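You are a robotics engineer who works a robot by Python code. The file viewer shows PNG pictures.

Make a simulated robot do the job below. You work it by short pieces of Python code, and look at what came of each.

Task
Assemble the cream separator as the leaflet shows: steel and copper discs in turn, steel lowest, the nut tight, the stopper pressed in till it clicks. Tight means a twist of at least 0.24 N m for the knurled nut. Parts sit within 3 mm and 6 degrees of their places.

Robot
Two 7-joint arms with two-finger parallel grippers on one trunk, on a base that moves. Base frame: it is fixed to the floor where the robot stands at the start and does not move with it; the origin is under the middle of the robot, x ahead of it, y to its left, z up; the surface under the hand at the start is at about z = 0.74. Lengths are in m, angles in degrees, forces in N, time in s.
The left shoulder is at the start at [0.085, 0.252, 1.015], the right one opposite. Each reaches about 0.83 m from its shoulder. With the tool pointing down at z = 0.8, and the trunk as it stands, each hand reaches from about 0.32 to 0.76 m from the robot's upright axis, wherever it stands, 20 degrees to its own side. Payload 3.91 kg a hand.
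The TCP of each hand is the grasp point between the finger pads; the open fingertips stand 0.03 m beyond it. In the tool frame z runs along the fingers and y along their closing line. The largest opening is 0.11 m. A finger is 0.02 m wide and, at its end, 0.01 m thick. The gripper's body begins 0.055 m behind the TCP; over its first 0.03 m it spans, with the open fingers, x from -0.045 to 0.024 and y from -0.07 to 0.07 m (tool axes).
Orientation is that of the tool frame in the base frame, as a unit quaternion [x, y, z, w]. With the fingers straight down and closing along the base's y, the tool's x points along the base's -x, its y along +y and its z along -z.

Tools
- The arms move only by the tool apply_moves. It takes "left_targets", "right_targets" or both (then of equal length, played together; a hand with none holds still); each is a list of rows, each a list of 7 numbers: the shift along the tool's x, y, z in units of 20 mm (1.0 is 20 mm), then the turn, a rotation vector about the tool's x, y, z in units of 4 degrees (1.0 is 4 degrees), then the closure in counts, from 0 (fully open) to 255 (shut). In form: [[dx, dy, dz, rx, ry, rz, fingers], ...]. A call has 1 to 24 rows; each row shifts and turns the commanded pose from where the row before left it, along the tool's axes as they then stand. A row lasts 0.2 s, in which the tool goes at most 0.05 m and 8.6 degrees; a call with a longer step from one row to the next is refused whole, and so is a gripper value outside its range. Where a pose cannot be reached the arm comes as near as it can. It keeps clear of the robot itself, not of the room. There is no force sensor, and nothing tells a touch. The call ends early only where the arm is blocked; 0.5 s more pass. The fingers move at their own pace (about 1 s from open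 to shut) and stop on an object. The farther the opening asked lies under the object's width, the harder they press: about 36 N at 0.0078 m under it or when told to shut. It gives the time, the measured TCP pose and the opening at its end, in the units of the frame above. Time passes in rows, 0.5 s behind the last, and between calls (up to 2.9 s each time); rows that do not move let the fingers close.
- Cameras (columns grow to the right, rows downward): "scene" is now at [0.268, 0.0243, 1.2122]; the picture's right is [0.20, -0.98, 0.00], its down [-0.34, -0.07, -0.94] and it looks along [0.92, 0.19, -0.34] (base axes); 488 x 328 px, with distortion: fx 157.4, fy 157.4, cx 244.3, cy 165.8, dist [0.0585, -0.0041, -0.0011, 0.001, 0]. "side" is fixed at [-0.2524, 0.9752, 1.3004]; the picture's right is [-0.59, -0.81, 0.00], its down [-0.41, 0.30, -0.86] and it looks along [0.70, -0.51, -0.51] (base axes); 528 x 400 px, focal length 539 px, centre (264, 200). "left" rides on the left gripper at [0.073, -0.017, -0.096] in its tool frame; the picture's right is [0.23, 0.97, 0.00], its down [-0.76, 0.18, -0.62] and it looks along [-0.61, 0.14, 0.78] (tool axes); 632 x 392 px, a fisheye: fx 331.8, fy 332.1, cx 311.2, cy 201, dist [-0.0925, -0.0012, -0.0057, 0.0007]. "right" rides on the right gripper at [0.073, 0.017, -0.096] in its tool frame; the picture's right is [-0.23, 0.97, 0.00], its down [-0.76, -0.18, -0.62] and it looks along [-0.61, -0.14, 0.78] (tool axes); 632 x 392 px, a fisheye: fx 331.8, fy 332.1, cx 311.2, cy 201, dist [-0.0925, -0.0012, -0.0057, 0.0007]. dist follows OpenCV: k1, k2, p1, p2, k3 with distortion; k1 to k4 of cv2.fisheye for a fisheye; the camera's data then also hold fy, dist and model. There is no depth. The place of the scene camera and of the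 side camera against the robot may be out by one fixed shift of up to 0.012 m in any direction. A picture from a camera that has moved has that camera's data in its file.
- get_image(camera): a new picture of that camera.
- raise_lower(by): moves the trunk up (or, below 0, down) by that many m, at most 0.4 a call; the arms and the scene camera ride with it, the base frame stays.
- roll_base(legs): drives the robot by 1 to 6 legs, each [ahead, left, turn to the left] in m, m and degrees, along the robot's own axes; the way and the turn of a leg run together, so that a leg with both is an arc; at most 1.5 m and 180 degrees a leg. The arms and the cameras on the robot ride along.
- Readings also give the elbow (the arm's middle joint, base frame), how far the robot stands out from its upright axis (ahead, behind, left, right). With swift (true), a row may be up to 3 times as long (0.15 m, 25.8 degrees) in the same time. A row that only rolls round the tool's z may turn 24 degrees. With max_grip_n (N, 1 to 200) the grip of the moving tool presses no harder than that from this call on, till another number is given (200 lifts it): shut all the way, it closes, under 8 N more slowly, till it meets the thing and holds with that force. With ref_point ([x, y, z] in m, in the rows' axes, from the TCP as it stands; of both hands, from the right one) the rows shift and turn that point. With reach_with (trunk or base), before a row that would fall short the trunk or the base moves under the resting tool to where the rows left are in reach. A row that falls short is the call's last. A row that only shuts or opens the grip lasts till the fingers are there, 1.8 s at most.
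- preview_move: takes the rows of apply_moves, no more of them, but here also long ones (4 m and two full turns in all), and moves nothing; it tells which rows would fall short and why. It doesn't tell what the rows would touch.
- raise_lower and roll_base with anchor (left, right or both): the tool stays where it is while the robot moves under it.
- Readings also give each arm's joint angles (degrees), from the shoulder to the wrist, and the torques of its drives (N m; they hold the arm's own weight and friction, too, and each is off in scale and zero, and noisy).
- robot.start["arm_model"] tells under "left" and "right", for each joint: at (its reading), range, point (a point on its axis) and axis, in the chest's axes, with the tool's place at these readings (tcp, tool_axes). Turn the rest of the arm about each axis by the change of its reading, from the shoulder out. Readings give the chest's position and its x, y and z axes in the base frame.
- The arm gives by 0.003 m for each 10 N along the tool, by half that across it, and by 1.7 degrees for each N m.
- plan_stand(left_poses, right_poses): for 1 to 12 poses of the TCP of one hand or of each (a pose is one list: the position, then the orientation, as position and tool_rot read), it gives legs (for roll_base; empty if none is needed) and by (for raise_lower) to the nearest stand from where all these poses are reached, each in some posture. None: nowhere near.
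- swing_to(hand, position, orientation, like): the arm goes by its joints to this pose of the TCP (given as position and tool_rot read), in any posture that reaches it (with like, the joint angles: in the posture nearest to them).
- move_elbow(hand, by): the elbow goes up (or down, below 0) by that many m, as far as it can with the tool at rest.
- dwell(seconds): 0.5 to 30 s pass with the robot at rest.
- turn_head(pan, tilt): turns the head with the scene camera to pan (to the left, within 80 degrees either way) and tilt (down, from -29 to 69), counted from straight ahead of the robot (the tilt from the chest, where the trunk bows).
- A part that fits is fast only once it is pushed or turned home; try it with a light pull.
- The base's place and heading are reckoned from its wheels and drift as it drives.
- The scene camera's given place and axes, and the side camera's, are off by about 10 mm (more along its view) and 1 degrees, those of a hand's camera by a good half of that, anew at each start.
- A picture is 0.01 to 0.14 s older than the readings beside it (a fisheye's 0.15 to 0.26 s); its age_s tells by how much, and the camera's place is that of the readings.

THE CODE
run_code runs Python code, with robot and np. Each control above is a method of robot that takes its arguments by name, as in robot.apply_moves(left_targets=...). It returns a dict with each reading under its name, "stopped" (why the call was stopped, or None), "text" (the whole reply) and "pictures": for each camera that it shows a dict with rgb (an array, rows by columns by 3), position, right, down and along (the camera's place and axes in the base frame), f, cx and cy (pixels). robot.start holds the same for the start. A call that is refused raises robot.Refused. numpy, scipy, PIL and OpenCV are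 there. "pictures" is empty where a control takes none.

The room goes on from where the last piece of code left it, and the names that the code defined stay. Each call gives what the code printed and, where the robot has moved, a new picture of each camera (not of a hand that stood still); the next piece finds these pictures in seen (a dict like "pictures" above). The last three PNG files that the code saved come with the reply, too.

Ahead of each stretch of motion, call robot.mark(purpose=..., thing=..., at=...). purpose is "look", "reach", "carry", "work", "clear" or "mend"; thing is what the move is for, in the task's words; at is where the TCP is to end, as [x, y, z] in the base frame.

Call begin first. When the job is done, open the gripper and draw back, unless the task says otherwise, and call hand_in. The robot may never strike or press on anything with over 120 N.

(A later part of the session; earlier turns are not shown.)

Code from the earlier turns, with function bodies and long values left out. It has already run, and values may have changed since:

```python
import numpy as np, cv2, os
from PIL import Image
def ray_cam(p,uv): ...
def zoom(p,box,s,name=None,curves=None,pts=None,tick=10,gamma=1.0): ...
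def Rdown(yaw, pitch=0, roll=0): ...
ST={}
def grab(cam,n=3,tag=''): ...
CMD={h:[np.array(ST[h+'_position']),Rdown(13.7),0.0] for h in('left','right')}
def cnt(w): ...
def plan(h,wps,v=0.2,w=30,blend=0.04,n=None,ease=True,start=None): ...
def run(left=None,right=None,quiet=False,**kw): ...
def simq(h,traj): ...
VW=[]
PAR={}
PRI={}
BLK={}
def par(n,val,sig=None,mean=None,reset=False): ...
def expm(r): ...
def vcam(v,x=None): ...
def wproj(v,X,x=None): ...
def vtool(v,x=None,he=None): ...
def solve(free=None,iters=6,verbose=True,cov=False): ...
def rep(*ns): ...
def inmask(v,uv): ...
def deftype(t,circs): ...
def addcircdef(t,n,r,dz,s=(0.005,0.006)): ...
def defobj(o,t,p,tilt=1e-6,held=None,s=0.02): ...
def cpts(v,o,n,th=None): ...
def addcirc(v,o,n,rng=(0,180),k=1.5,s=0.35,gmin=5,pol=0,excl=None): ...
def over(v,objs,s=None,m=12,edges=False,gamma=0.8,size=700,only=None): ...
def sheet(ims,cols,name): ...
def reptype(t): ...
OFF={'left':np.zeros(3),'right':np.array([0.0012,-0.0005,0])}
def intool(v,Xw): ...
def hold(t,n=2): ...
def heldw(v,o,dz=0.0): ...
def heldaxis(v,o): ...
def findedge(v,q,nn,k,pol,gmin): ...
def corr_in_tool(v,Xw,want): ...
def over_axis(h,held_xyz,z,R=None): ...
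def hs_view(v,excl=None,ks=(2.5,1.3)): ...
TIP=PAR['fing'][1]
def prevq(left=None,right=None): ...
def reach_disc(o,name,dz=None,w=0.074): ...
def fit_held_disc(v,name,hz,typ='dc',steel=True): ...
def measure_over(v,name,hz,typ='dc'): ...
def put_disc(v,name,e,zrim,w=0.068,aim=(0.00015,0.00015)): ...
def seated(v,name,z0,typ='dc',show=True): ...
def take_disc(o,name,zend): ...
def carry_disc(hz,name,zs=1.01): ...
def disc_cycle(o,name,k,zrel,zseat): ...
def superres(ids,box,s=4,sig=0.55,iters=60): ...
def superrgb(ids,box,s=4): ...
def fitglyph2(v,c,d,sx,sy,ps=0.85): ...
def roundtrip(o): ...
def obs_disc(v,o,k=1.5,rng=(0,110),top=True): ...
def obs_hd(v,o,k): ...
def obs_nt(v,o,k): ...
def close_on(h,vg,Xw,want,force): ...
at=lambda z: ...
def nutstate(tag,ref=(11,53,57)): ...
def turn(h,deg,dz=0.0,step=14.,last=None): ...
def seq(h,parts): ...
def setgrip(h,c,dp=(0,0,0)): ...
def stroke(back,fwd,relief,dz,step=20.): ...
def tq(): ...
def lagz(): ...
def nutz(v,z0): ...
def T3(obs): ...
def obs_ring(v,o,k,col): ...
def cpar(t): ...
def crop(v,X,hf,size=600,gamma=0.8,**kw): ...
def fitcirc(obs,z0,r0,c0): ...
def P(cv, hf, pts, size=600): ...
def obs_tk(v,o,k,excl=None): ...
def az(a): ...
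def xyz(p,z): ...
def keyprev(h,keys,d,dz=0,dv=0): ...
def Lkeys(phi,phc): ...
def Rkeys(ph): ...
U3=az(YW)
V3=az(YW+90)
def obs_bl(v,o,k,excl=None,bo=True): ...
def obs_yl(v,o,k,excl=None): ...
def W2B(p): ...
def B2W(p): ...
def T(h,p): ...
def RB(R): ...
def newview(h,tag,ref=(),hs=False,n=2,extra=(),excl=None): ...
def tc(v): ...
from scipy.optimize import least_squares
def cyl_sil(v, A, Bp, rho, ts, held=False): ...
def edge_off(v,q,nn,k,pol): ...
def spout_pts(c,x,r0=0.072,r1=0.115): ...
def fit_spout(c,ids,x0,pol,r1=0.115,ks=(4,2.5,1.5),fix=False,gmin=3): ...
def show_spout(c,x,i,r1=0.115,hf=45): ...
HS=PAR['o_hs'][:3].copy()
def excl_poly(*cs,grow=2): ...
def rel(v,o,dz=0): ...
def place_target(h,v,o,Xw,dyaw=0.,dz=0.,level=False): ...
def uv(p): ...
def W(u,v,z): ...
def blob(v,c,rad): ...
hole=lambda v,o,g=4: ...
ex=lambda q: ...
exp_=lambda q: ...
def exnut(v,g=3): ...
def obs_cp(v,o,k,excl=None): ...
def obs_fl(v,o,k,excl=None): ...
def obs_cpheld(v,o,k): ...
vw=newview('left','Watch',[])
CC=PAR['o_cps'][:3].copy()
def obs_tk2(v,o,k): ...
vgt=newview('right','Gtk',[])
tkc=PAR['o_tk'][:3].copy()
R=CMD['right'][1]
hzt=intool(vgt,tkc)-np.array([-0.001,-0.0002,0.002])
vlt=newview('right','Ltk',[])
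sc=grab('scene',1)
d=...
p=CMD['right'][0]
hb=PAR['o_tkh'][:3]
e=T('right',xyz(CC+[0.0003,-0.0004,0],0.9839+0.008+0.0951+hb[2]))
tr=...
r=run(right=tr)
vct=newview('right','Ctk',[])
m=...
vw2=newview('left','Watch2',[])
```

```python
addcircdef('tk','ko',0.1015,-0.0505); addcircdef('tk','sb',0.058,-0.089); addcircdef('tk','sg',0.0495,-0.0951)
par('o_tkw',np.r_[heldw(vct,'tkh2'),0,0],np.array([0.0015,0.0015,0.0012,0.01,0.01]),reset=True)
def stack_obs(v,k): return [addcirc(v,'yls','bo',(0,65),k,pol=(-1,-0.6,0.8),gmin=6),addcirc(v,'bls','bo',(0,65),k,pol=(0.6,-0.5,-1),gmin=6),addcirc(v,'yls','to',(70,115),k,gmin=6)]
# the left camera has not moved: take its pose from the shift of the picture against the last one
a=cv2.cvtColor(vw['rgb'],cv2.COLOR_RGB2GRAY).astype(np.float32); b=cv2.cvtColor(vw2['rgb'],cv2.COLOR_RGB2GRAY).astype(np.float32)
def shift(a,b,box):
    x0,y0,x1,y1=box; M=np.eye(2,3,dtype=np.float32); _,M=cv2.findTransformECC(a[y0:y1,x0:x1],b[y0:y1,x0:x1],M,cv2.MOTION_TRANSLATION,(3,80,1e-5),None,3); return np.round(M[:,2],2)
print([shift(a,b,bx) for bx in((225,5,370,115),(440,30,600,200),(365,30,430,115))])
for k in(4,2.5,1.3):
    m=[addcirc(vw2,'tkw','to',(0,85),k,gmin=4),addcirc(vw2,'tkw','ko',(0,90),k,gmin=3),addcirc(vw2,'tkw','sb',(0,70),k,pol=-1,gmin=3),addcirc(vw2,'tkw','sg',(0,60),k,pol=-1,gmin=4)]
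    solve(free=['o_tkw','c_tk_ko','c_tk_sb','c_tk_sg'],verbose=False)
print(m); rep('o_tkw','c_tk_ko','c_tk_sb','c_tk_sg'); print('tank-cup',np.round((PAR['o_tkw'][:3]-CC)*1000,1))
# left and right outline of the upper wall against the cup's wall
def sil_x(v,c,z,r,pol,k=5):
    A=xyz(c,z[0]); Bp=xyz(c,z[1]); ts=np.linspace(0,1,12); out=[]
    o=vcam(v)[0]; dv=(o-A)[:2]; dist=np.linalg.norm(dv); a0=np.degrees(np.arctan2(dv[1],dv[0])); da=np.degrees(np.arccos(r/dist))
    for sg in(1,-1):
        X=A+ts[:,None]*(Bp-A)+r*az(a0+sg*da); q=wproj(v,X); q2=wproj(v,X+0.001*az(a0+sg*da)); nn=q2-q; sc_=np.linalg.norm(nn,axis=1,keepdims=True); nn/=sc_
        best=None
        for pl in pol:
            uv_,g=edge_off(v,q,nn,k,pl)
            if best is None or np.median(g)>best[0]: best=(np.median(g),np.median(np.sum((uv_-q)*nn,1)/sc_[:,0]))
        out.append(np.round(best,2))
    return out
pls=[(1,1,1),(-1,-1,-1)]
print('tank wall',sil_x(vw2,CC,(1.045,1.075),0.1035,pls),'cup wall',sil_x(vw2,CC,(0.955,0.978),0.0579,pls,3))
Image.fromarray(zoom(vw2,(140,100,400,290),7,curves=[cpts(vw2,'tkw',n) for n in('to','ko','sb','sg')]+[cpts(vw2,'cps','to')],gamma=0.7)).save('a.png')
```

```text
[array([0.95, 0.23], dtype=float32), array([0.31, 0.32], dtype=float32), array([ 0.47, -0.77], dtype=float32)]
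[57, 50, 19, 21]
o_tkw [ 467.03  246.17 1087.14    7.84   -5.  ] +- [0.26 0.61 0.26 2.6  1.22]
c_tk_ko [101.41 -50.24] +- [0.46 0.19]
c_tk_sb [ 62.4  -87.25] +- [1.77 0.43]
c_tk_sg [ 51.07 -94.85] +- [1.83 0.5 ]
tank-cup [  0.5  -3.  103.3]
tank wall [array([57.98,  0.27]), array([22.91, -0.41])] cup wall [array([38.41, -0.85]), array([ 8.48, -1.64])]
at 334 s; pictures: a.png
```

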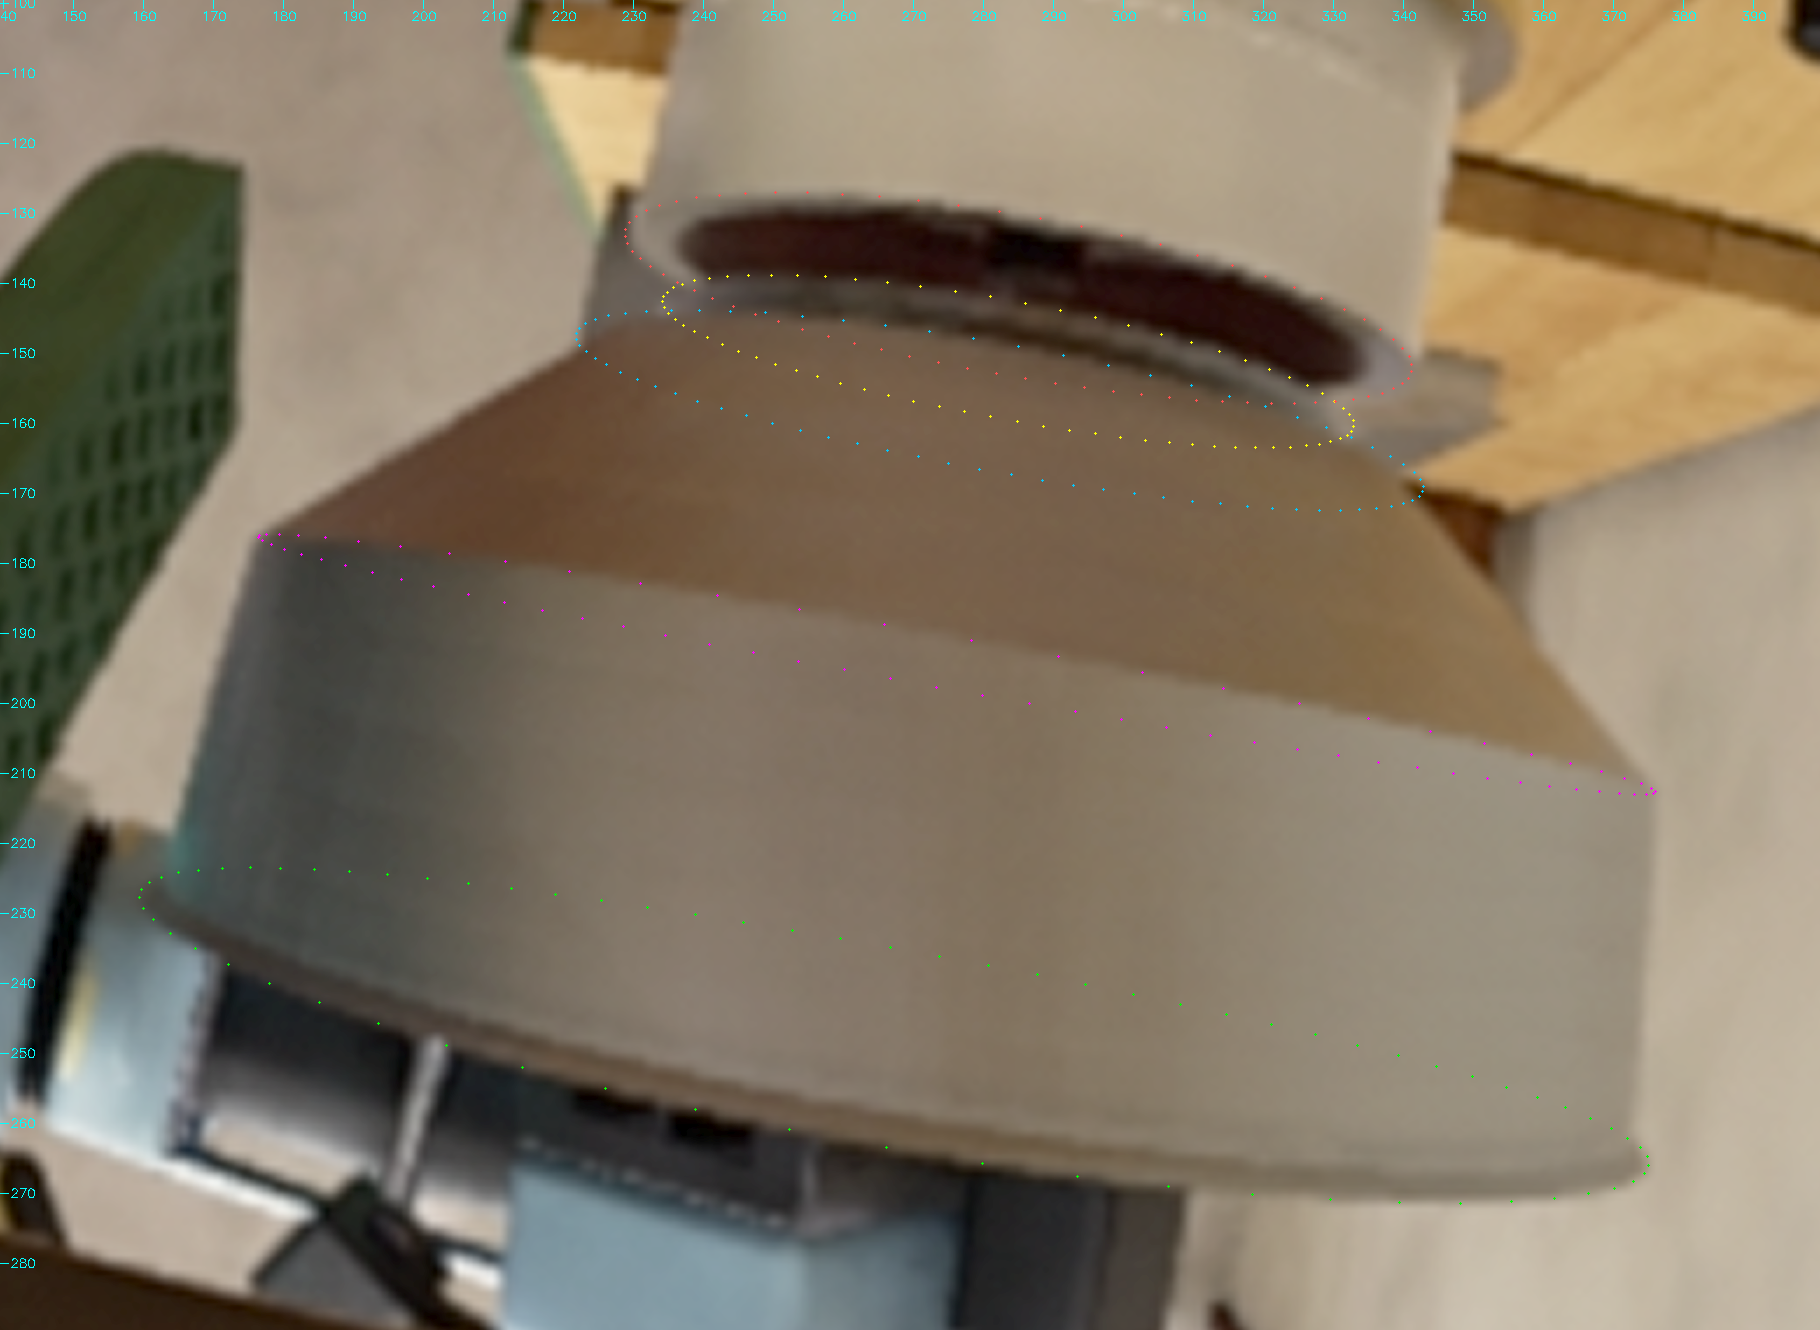

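```python
e=CMD['right'][0]+np.array([-0.0004,0.0004,-0.0146])
robot.mark(purpose='carry',thing='steel tank',at=[float(a) for a in e])
r=run(right=hold(plan('right',[(e,)],v=0.018),2)); assert not r['stopped']
vpt=newview('right','Ptk',[])
defobj('tkh3','tk',PAR['o_tkh2'][:3],tilt=0.05,held='right',s=0.003)
for k in(4,2,1.3):
    m=obs_tk2(vpt,'tkh3',k); solve(free=['o_tkh3'],verbose=False)
print(m); rep('o_tkh2','o_tkh3'); print('by readings: rim',rel(vpt,'tkh3'))
vw3=newview('left','Watch3',[]); PAR['v%d'%vw3['id']]=PAR['v85'].copy(); vw3['Rc0']=vw['Rc0']
defobj('tkw3','tk',PAR['o_tkw'][:3]+[0,0,-0.0143],tilt=0.01,s=0.003)
for k in(4,2.5,1.3):
    m=[addcirc(vw3,'tkw3','to',(0,85),k,gmin=4),addcirc(vw3,'tkw3','ko',(0,90),k,gmin=3)]
    solve(free=['o_tkw3'],verbose=False)
print(m); rep('o_tkw','o_tkw3')
c=cv2.cvtColor(vw3['rgb'],cv2.COLOR_RGB2GRAY).astype(np.float32); print([shift(b,c,bx) for bx in((225,5,370,115),(440,30,600,200),(365,30,430,115))])
Image.fromarray(zoom(vw3,(140,40,400,280),7,curves=[cpts(vw3,'tkw3',n)[::2] for n in('to','ko')],gamma=0.7)).save('a.png')
```

```text
right cmd [0.4673 0.2463 1.0193] read-cmd mm [-0.2  4.5  0.3] rot [-0.26  0.02 -0.41] w 0.023 
    q [122.9, 14.7, -82.8, 113.5, 98.9, -95.8, 68.5] tau [16.6, 1.17, 9.77, -0.93, 0.14, 0.09, -0.08]
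t 335.8 rows 8 chest [0.1533, 0.1751, 1.1441]
view 94 Ptk
matches [] tool [0.467  0.249  1.0193] true-cmd mm [0.5 3.6 0.1] read-cmd [0.5 3.6 0.1] rot [-0.16 -0.03 -0.24]
[0, 11, 32, 70, 18, 7]
o_tkh2 [  0.87   0.01 -53.06  -0.83  -9.38] +- [0.18 0.09 0.05 0.9  2.1 ]
o_tkh3 [  0.87   0.18 -53.03   0.4   -9.37] +- [0.19 0.1  0.05 0.92 2.17]
by readings: rim (array([  -1.2,    0.7, 1072.4]), array([-0.43, -0.2 ]))
view 95 Watch3
matches [] tool [0.4146 0.4579 1.0489] true-cmd mm [-3.1  2.7 -1.1] read-cmd [-3.1  2.7 -1.1] rot [-0.04 -0.37 -0.03]
[57, 49]
o_tkw [ 467.03  246.17 1087.14    7.84   -5.  ] +- [0.26 0.61 0.26 2.6  1.22]
o_tkw3 [ 466.65  246.2  1072.29    9.22   -5.09] +- [0.22 0.38 0.22 2.5  1.25]
[array([-0.12, -0.17], dtype=float32), array([-0.11, -0.18], dtype=float32), array([-0.07, -0.1 ], dtype=float32)]
at 336 s; pictures: scene, right, side, a.png
```

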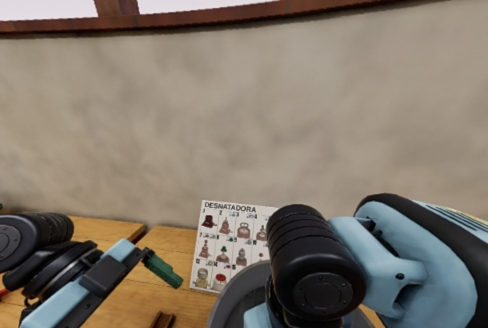

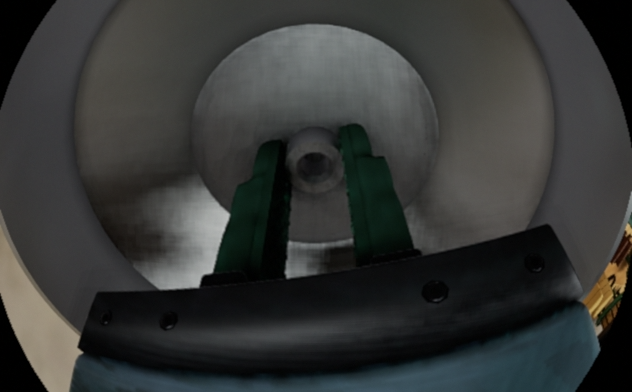

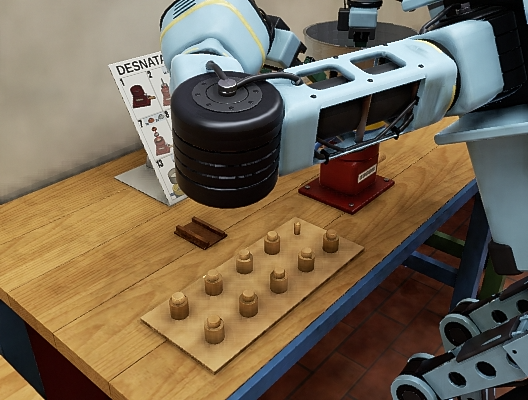

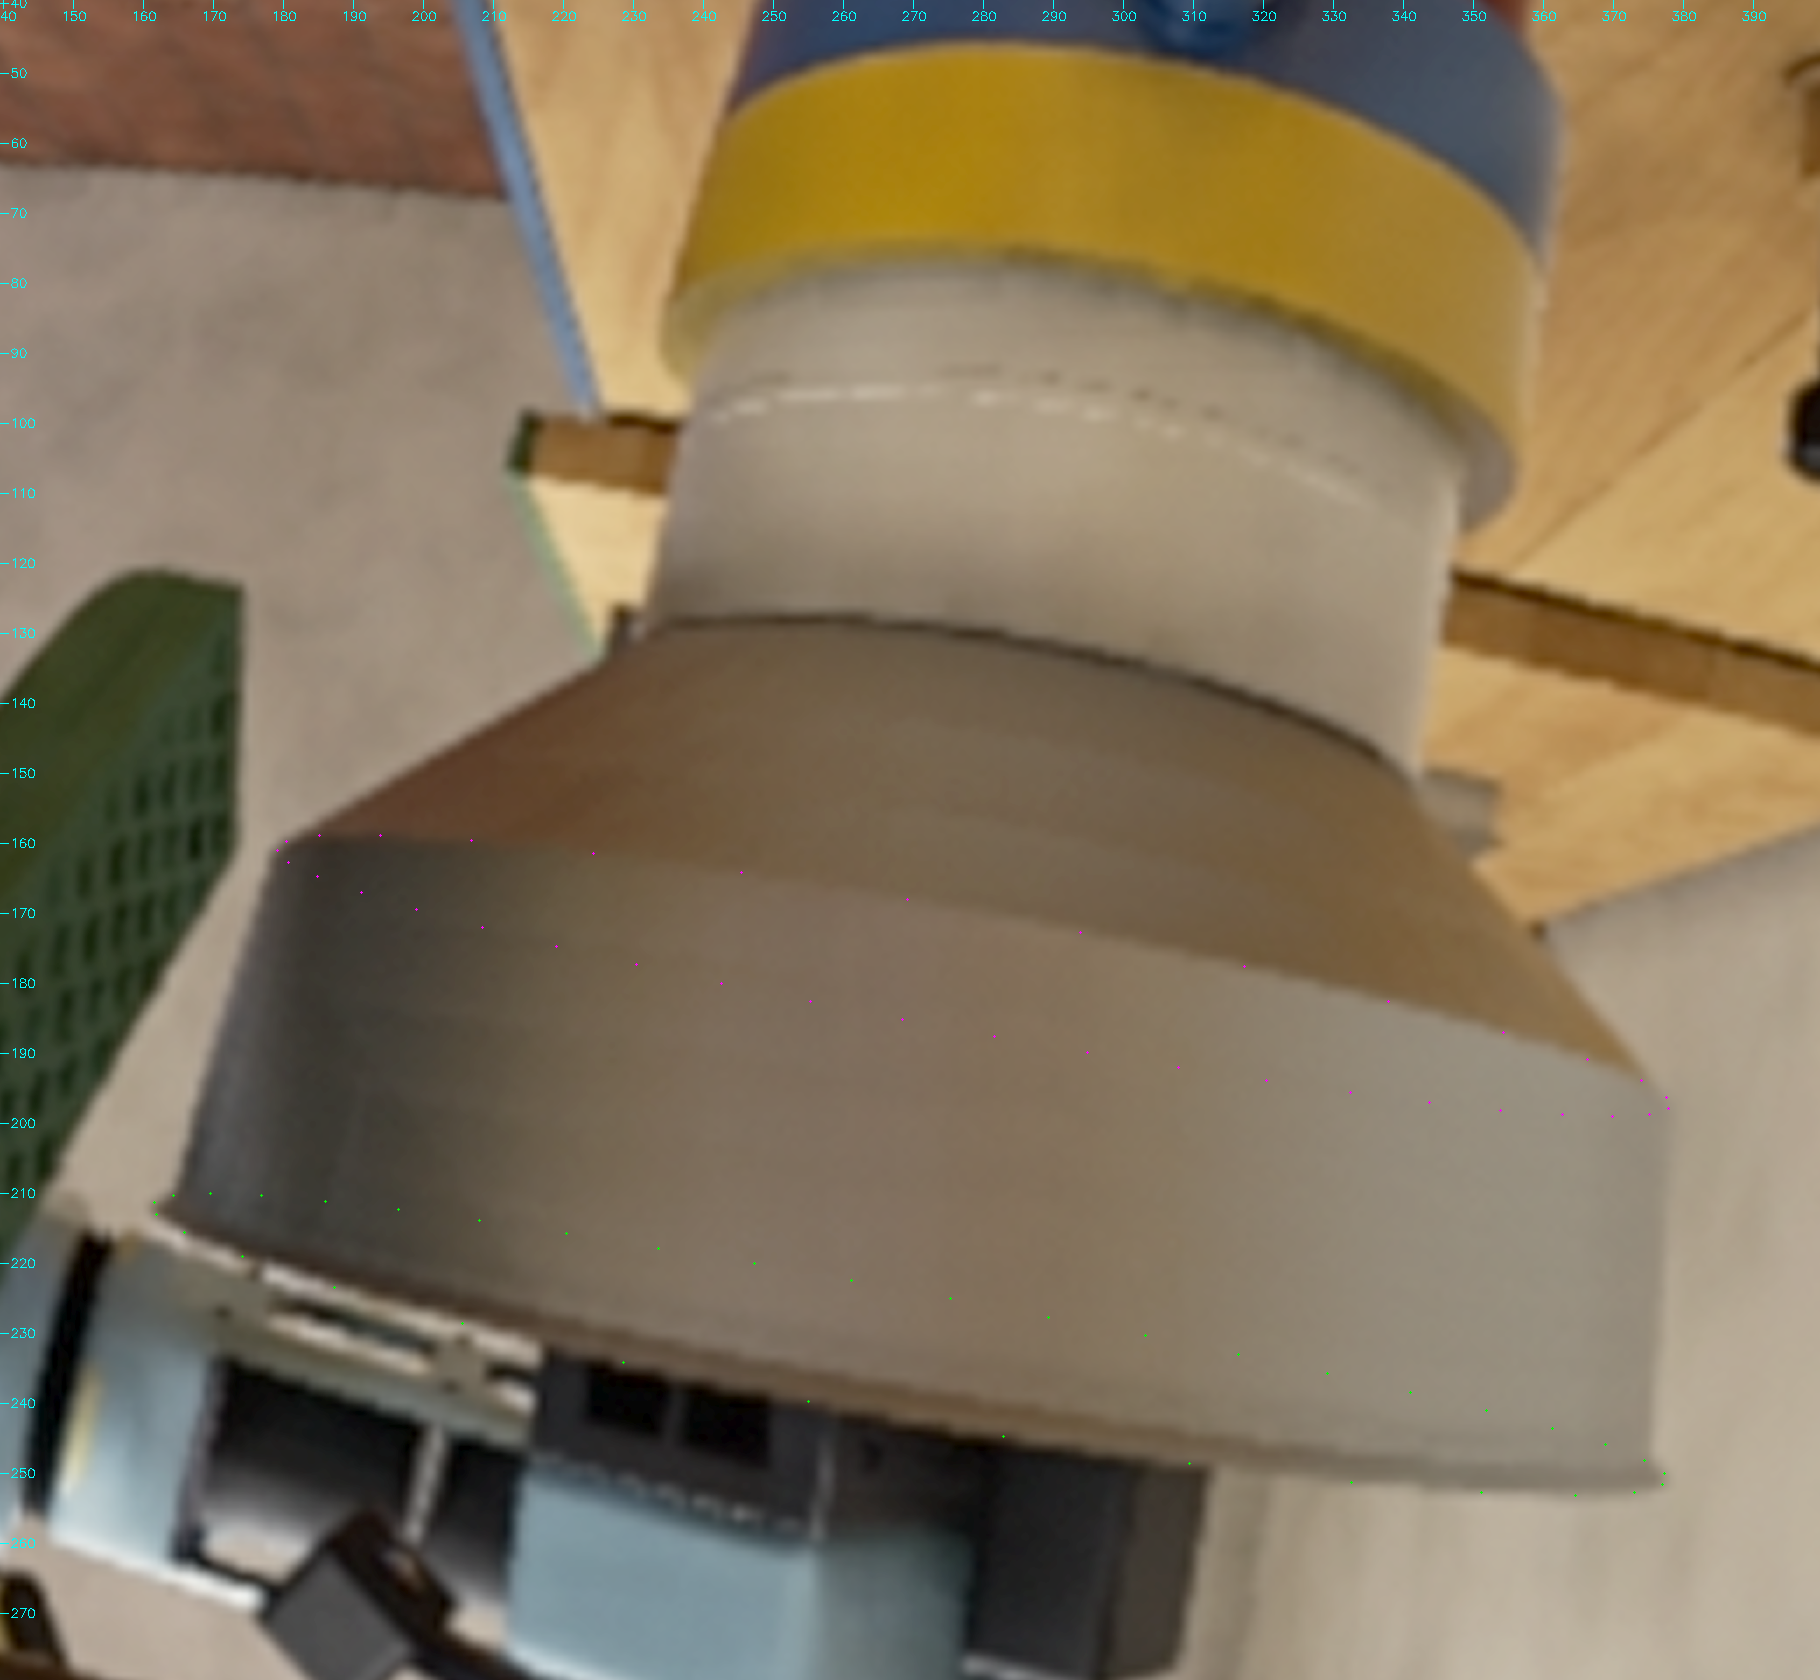

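```python
e=CMD['right'][0]+np.array([0,0,-0.0007]); R=CMD['right'][1]
r=run(right=[(e,R,255.)]*2,quiet=True); assert not r['stopped']
st=[e,R,cnt(0.042)]
robot.mark(purpose='clear',thing='steel tank',at=[float(a) for a in xyz(e,1.125)])
t=hold([tuple(st)]*3+plan('right',[(e+[0,0,0.02],),(xyz(e,1.125),)],v=[0.06,0.14],blend=0.002,start=st),2); prevq(right=t)
r=run(right=t); assert not r['stopped']
vat=newview('right','Atk',[88,86,53])
defobj('tks','tk',xyz(CC,1.072),tilt=0.01,s=0.003)
for k in(5,3,2,1.3):
    m=obs_tk2(vat,'tks',k); solve(free=['o_tks','v%d'%vat['id']],verbose=False)
print(m); tc(vat); rep('o_tks','o_cps','o_hs')
vw4=newview('left','Watch4',[]); PAR['v%d'%vw4['id']]=PAR['v85'].copy(); vw4['Rc0']=vw['Rc0']
defobj('tkw4','tk',PAR['o_tkw3'][:3],tilt=0.01,s=0.003)
for k in(3,2,1.3):
    m=[addcirc(vw4,'tkw4','to',(0,85),k,gmin=4),addcirc(vw4,'tkw4','ko',(0,90),k,gmin=3)]
    solve(free=['o_tkw4'],verbose=False)
print(m); rep('o_tkw3','o_tkw4')
sheet([over(vat,['tks'],size=900,only=['to','ti','kn','fl','bo','bi']),cv2.resize(zoom(vw4,(140,10,400,270),3.46,gamma=0.7),(900,900))],2,'a.png')
```

```text
right cmd [0.4673 0.2463 1.125 ] read-cmd mm [-1.3  4.1 -0.6] rot [-0.26  0.02 -0.41] w 0.042 
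    q [136.5, 13.7, -77.6, 105.6, 113.1, -100.7, 65.0] tau [15.47, 1.86, 8.08, -2.28, 0.1, -0.03, -0.07]
t 339.2 rows 11 chest [0.1533, 0.176, 1.1412]
view 96 Atk
matches [79, 74, 30] tool [0.4665 0.25   1.1246] true-cmd mm [ 0.   4.5 -0.4] read-cmd [-0.2  3.9 -0.1] rot [-0.13  0.01 -0.23]
[41, 54, 60, 88, 13, 10]
tool [0.4665 0.2499 1.1246] true-cmd mm [ 0.   4.5 -0.4] read-cmd [-0.2  3.9 -0.1] rot [-0.12  0.01 -0.23]
o_tks [ 466.03  249.51 1071.79   -5.9     1.94] +- [0.33 0.48 0.23 2.46 2.66]
o_cps [466.56 249.15 983.86  -0.     0.  ] +- [0.08 0.11 0.11 0.   0.  ]
o_hs [467.44 248.   874.36  -0.     0.  ] +- [0.3  0.23 0.27 0.   0.  ]
view 97 Watch4
matches [] tool [0.4144 0.4579 1.0491] true-cmd mm [-3.3  2.7 -0.9] read-cmd [-3.3  2.7 -0.9] rot [-0.04 -0.38 -0.03]
[57, 49]
o_tkw3 [ 466.65  246.2  1072.29    9.22   -5.09] +- [0.22 0.38 0.22 2.5  1.25]
o_tkw4 [ 467.3   246.53 1070.84    4.19   -0.67] +- [0.23 0.38 0.22 2.48 1.2 ]
at 339 s; pictures: scene, right, side, a.png
```

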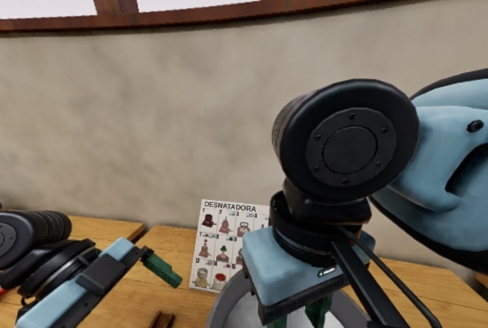

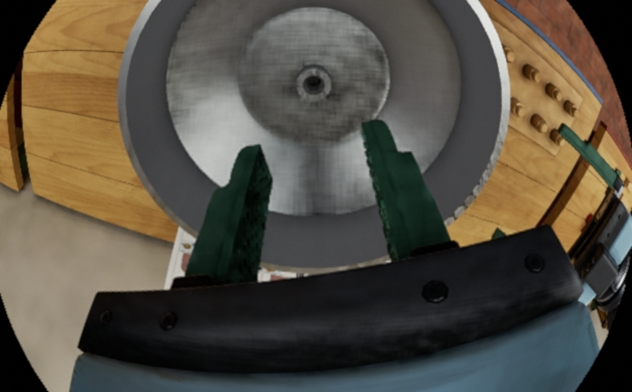

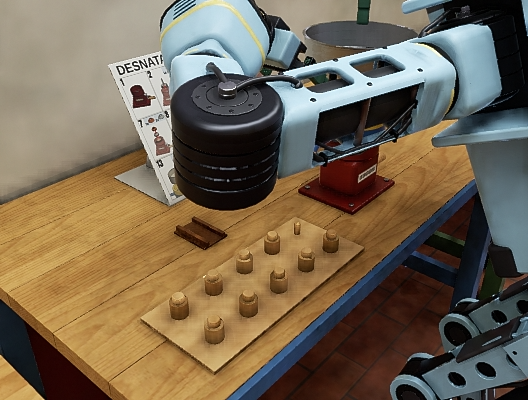

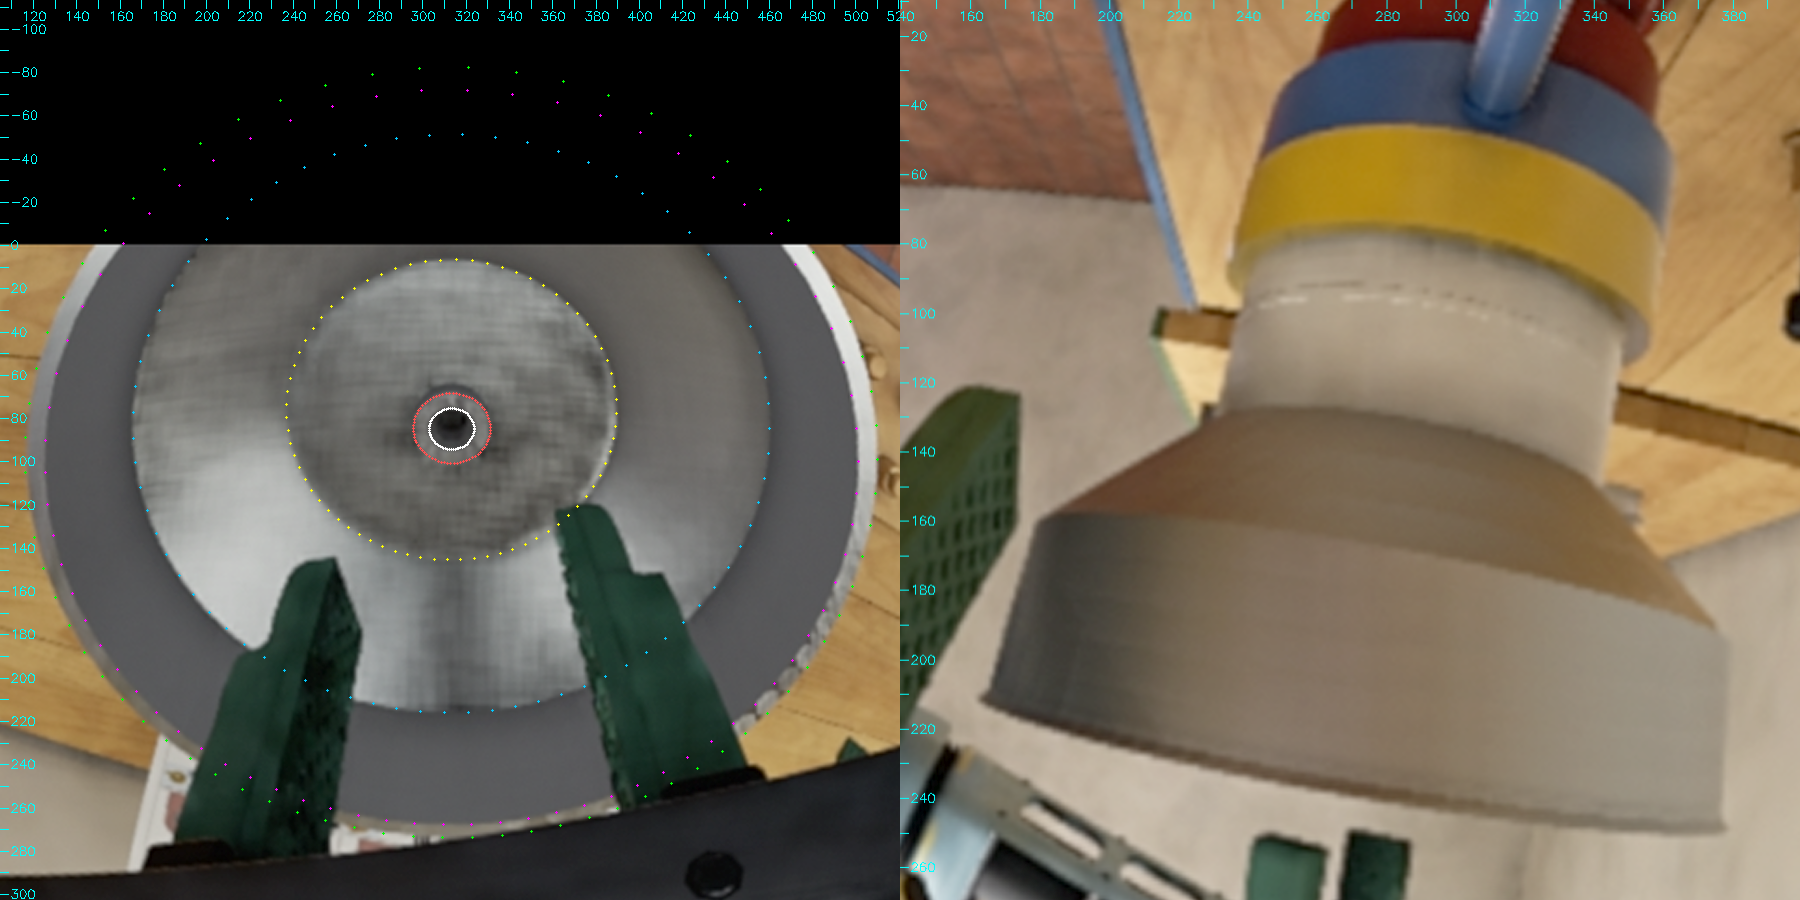

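```python
deftype('sp',{'to':(0.009,0),'ks':(0.011,-0.003),'kb':(0.011,-0.018)}); defobj('sp','sp',[0.677,0.145,0.850],tilt=0.03)
SPV=[15,11,61,54,79,86,87,88,97,53,60,2]
def fit_rod(ids,x0,segs,ks=(3,2,1.3),held=False,pol=(1,1,1),prior=None,verbose=True,excl=None):
    # x: top point (3), tilt (2), then one radius per segment; segs: list of (dz0,dz1)
    x=np.array(x0,float); ts=np.linspace(0,1,6); sgz=-1 if held else 1
    def ends(y,s): a=expm([y[3],y[4],0])@np.array([0,0,sgz*1.]); return y[:3]+a*s[0],y[:3]+a*s[1]
    for k in ks:
        O=[]
        for i in ids:
            v=VW[i]
            for j,s in enumerate(segs):
                A,Bp=ends(x,s); s1,s2,m=cyl_sil(v,A,Bp,x[5+j],ts,held)
                for sgn,q in((0,s1),(1,s2)):
                    nn=q-m; tt=np.gradient(q,axis=0); tt/=np.linalg.norm(tt,axis=1,keepdims=True); nn=nn-tt*np.sum(nn*tt,1,keepdims=True); nn/=np.linalg.norm(nn,axis=1,keepdims=True)
                    uv_,g=edge_off(v,q,nn,k,pol); ok=(g>6)&inmask(v,q)
                    if excl is not None: ok&=~excl(q)
                    if ok.sum(): O.append((v,j,sgn,uv_,nn,ok))
        def f(y):
            r=[np.sum((cyl_sil(v,*ends(y,segs[j]),y[5+j],ts,held)[sg]-uv_)*nn,1)[ok]/0.4 for v,j,sg,uv_,nn,ok in O]
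            return np.r_[np.concatenate(r),(y-np.array(x0))/prior]
        s=least_squares(f,x,loss='soft_l1',f_scale=1.0,x_scale=prior); x=s.x
    if verbose: print('rod',np.round(x*1000,1),'rms',np.round(np.sqrt(np.mean(s.fun**2))*0.4,2),'n',len(s.fun))
    return x
xr=fit_rod(SPV,[0.677,0.145,0.850,0,0,0.011,0.004],[(-0.005,-0.015),(-0.035,-0.066)],prior=np.array([0.003,0.003,0.0001,0.03,0.03,0.002,0.002]))
PAR['o_sp']=xr[:5].copy(); PRI['o_sp']=(xr[:5].copy(),np.array([0.0005,0.0005,0.003,0.003,0.003]))
for k in(2.5,1.3):
    m=[(addcirc(VW[i],'sp','to',(120,180),k,pol=1),addcirc(VW[i],'sp','kb',(25,70),k,pol=1)) for i in SPV]; solve(free=['o_sp','c_sp_to','c_sp_kb'],verbose=False)
print(m); rep('o_sp'); reptype('sp')
sheet([over(VW[i],['sp'],size=450,m=25) for i in(15,61,79,86,88,97,54,2)],4,'a.png')
spc=PAR['o_sp'][:3].copy()
for yaw in(45,75,100):
    R=Rdown(yaw); k=[(W(0.13,-0.11,1.125),R),(xyz(spc,0.93),R),(xyz(spc,0.86),R),(xyz(spc,1.0),R),(xyz(spc,1.19),R),(xyz((spc+HS)/2,1.205),R),(xyz(HS,1.205),R),(xyz(HS,1.13),R),(xyz(HS,1.095),R)]
    s,t=keyprev('right',k,0); print(yaw,s); print(simq('right',t)[[2,4,6,8]])
```

```text
rod [678.1 145.4 850.   -0.1   1.   11.3   4.3] rms 0.23 n 293
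[(5, 4), (5, 4), (0, 4), (4, 4), (7, 6), (5, 4), (5, 4), (5, 4), (5, 4), (5, 4), (5, 4), (5, 4)]
o_sp [678.19 145.36 849.42  -1.     0.87] +- [0.18 0.09 0.25 2.97 2.99]
c_sp_to [10.45 -0.  ] +- [0.26 0.  ]
c_sp_ks [11. -3.] +- [ 0. -0.]
c_sp_kb [ 10.61 -18.17] +- [0.18 0.4 ]
c_sp_ho [ 15. -78.] +- [ 0. -0.]
c_sp_hi [  5. -78.] +- [ 0. -0.]
45 every row is in reach
[[ 109.    31.   -92.    88.    83.   -84.    27.     0.1]
 [ 140.    24.   -82.    72.   105.  -112.    21.     0. ]
 [ 146.    13.   -76.    96.   121.  -105.    60.     0. ]
 [ 137.    15.   -83.   109.   112.   -95.    65.     0. ]]
75 every row is in reach
[[ 106.    31.   -88.    88.    81.   -86.    -4.     0.1]
 [ 140.    24.   -82.    72.   105.  -112.    -9.     0.1]
 [ 146.    13.   -76.    96.   121.  -105.    30.     0. ]
 [ 137.    15.   -83.   109.   112.   -95.    35.     0. ]]
100 every row is in reach
[[ 105.    31.   -86.    88.    79.   -87.   -29.     0.1]
 [ 140.    24.   -82.    72.   105.  -112.   -34.     0.1]
 [ 146.    13.   -76.    96.   121.  -105.     5.     0. ]
 [ 137.    15.   -83.   109.   112.   -95.    10.     0. ]]
at 339 s; pictures: scene, side, a.png
```

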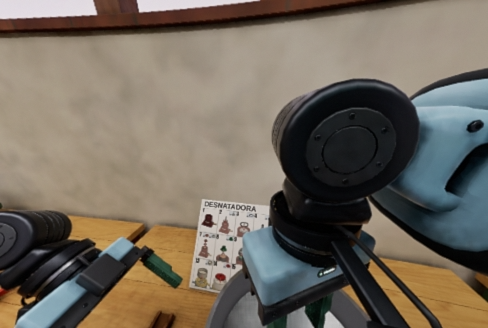

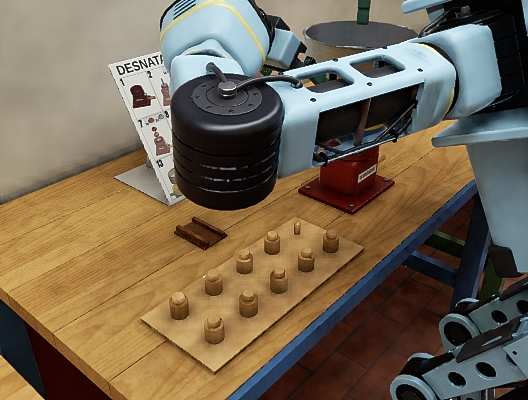

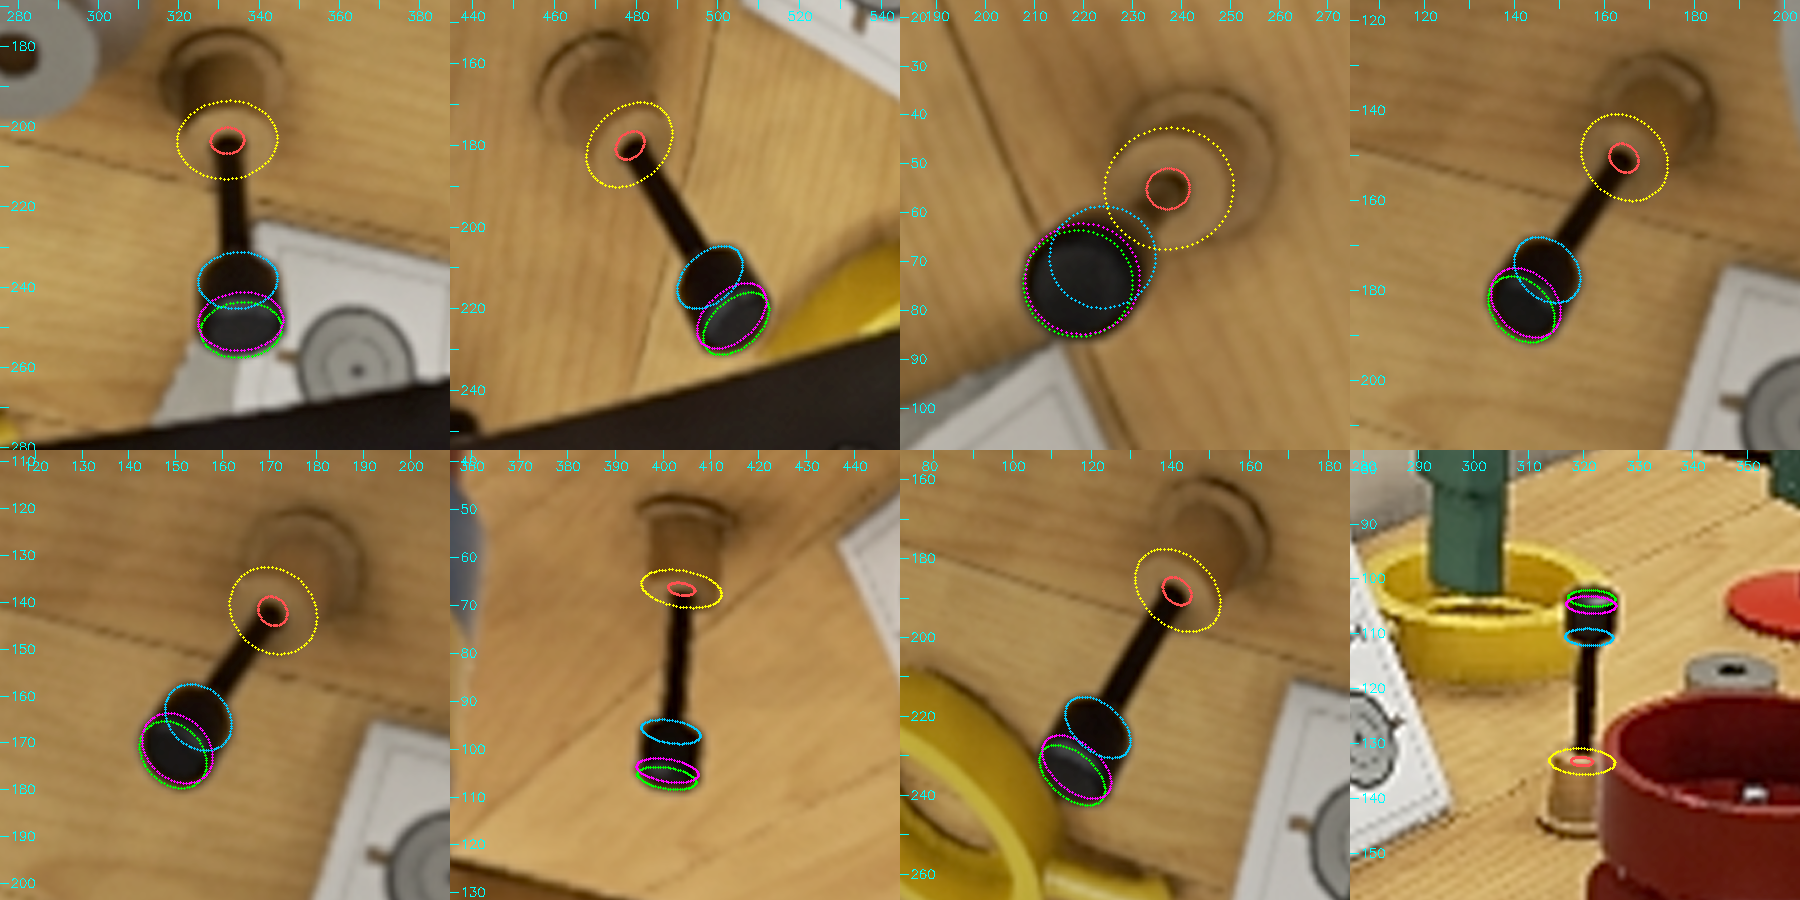

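```python
Rs_=Rdown(65); OFF['right']=np.array([-0.0005,0.0024,0.0008])
gs=xyz(spc,spc[2]-0.021+TIP); e=T('right',gs); p=CMD['right'][0]
out=(xyz(spc,0)-xyz(HS,0)); out/=np.linalg.norm(out)
robot.mark(purpose='reach',thing='black stopper',at=[float(a) for a in gs])
tr=hold(plan('right',[(xyz(e+0.004*out,1.128),RB(Rs_),cnt(0.046)),(xyz(e,0.92),),(e,)],v=[0.2,0.18,0.08],blend=[0.05,0.002]),2)
prevq(right=tr); print([np.round([np.linalg.norm((a[0]-HS)[:2]),a[0][2]],3).tolist() for a in tr])
r=run(right=tr); assert not r['stopped']
vgs=newview('right','Gsp',[83,79,88,52])
for k in(4,2.5,1.3):
    m=[addcirc(vgs,'sp','to',(120,180),k,pol=1),addcirc(vgs,'sp','kb',(30,75),k,pol=1)]; solve(free=['v%d'%vgs['id'],'o_sp'],verbose=False)
print(m); tc(vgs); spc=PAR['o_sp'][:3].copy(); print('top in tool',intool(vgs,spc)*1000)
sheet([over(vgs,['sp'],size=800,m=30)],1,'a.png')
```

```text
[[0.02, 1.125], [0.057, 1.126], [0.095, 1.126], [0.133, 1.127], [0.171, 1.127], [0.209, 1.126], [0.235, 1.103], [0.239, 1.07], [0.239, 1.036], [0.238, 1.002], [0.237, 0.968], [0.237, 0.934], [0.236, 0.911], [0.236, 0.896], [0.236, 0.881], [0.236, 0.866], [0.236, 0.858], [0.236, 0.858], [0.236, 0.858]]
right cmd [0.6797 0.1441 0.858 ] read-cmd mm [-0.4  2.5  0.6] rot [-0.18  0.29 -0.15] w 0.0458 
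    q [112.7, 30.1, -97.5, 87.7, 86.5, -80.3, 6.9] tau [18.14, 0.15, 8.7, 0.43, -0.08, 0.15, -0.06]
t 343.1 rows 19 chest [0.1534, 0.176, 1.1409]
view 98 Gsp
matches [15, 44, 58, 11] tool [0.6774 0.1455 0.859 ] true-cmd mm [-1.3  2.5  1. ] read-cmd [-0.   2.4  0.8] rot [-0.16  0.23 -0.03]
[13, 9]
tool [0.6771 0.1456 0.8588] true-cmd mm [-1.6  2.6  0.8] read-cmd [-0.   2.4  0.8] rot [-0.16  0.13 -0.05]
top in tool [-0.3849 -1.4349  9.6374]
at 343 s; pictures: scene, right, side, a.png
```

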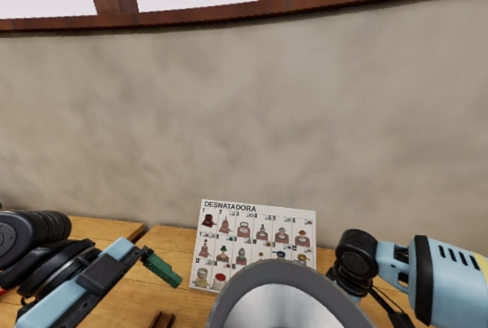

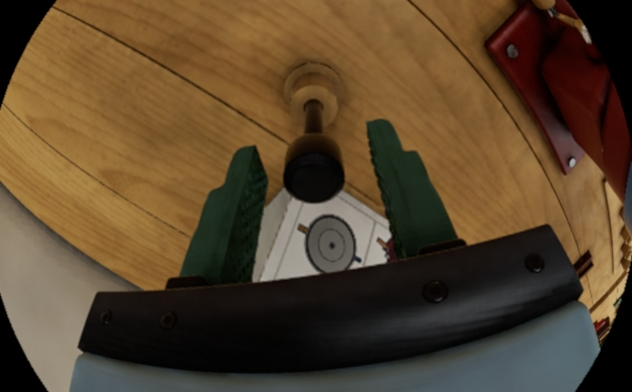

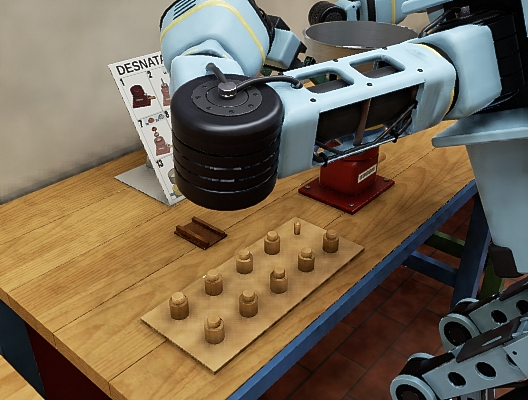

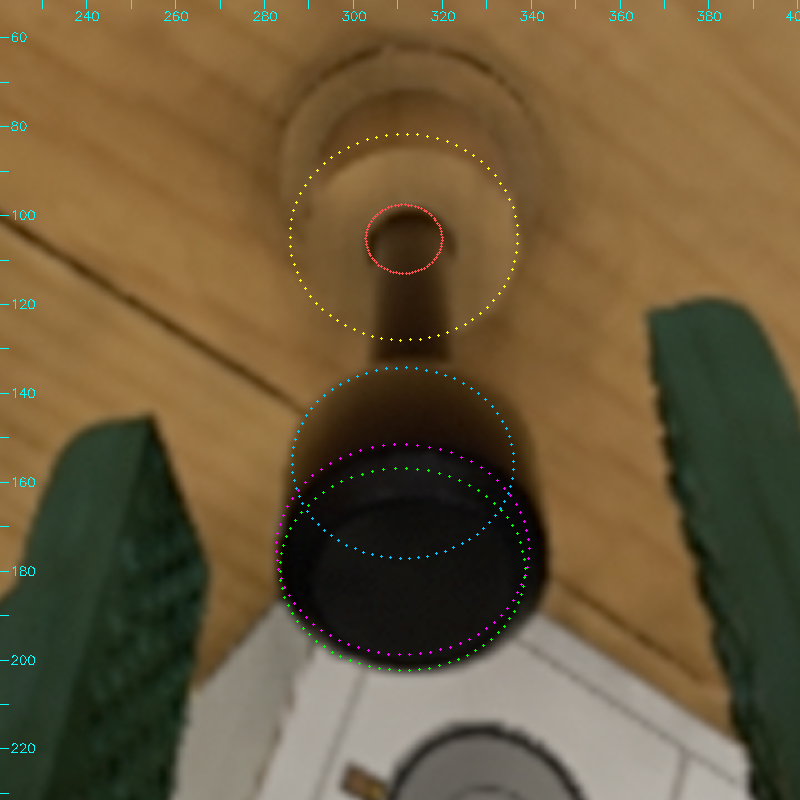

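```python
d=vtool(vgs)[1]@np.array([-0.0003,-0.0006,0.0]); p=CMD['right'][0]+d; R=CMD['right'][1]; hzs=np.array([0,0,0.0096])
r=run(right=[(p,R,CMD['right'][2])]+[(p,R,255.)],max_grip_n=36); print('width',r['right_grip_width']); assert 0.018<r['right_grip_width']<0.026
TB=PAR['o_tks'][:3]+expm([*PAR['o_tks'][3:],0])@np.array([0,0,-0.070]); print(TB)
OFF['right']=np.array([0.0,0.0043,-0.0003]); e=T('right',xyz(TB,1.208))
robot.mark(purpose='carry',thing='black stopper',at=[float(a) for a in xyz(e,1.127)])
tr=hold(plan('right',[(p+[0,0,0.055],),(xyz(p,1.09),),(xyz(TB+0.165*out,1.212),),(e,)],v=[0.08,0.2,0.2,0.17],blend=[0.002,0.05,0.025]),2)
prevq(right=tr); print(len(tr),[np.round([np.linalg.norm((a[0]-HS)[:2]),a[0][2]],3).tolist() for a in tr])
r=run(right=tr); assert not r['stopped']
vcs=newview('right','Csp',[96,88])
vw5=newview('left','Watch5',[]); PAR['v%d'%vw5['id']]=PAR['v85'].copy(); vw5['Rc0']=vw['Rc0']
for k in(4,2,1.3):
    m=obs_tk2(vcs,'tks',k)[:4]; solve(free=['v%d'%vcs['id']],verbose=False)
for n in('bi','bo'): BLK.pop(('ci',vcs['id'],'tks',n),None)
solve(free=['v%d'%vcs['id']],verbose=False); tc(vcs)
pt,Rt=vtool(vcs); axp=np.array([pt+Rt@np.array([0,0,z]) for z in np.arange(0.01,0.125,0.01)])
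sheet([zoom(vcs,(255,20,375,210),5,curves=[cpts(vcs,'tks','bi'),cpts(vcs,'tks','bo'),wproj(vcs,axp)],gamma=0.6),zoom(vw5,(205,190,325,380),5,curves=[wproj(vw5,axp)],gamma=0.7)],2,'a.png')
```

```text
right cmd [0.6804 0.1442 0.858 ] read-cmd mm [ 0.1  2.1 -0.2] rot [-0.18  0.29 -0.15] w 0.0222 
    q [112.6, 30.0, -97.4, 87.4, 86.4, -80.3, 6.7] tau [18.44, 0.04, 8.66, 0.66, -0.01, 0.04, -0.06]
t 343.8 rows 2 chest [0.1535, 0.176, 1.1409]
width 0.0222
[0.4659 0.2491 1.0018]
20 [[0.237, 0.866], [0.237, 0.881], [0.237, 0.896], [0.237, 0.911], [0.237, 0.945], [0.237, 0.983], [0.237, 1.021], [0.236, 1.058], [0.228, 1.095], [0.213, 1.13], [0.193, 1.162], [0.174, 1.194], [0.145, 1.211], [0.113, 1.211], [0.081, 1.21], [0.049, 1.209], [0.017, 1.209], [0.002, 1.208], [0.002, 1.208], [0.002, 1.208]]
right cmd [0.4668 0.2457 1.2083] read-cmd mm [-0.6  3.7  0.3] rot [-0.12  0.19 -0.15] w 0.0222 
    q [152.3, 13.3, -83.0, 95.6, 126.3, -100.2, 36.5] tau [13.61, 2.85, 7.03, -3.4, 0.15, -0.01, -0.11]
t 347.9 rows 20 chest [0.1539, 0.1748, 1.1421]
view 99 Csp
matches [65, 121] tool [0.4662 0.2489 1.2093] true-cmd mm [0.3 4.1 1. ] read-cmd [0.3 3.6 0.6] rot [-0.17  0.15 -0.03]
view 100 Watch5
matches [] tool [0.4145 0.4579 1.0489] true-cmd mm [-3.2  2.6 -1.1] read-cmd [-3.2  2.6 -1.1] rot [-0.04 -0.37 -0.03]
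tool [0.4656 0.2496 1.2087] true-cmd mm [-0.3  4.8  0.4] read-cmd [0.3 3.6 0.6] rot [-0.22  0.06 -0.06]
at 348 s; pictures: scene, right, side, a.png
```

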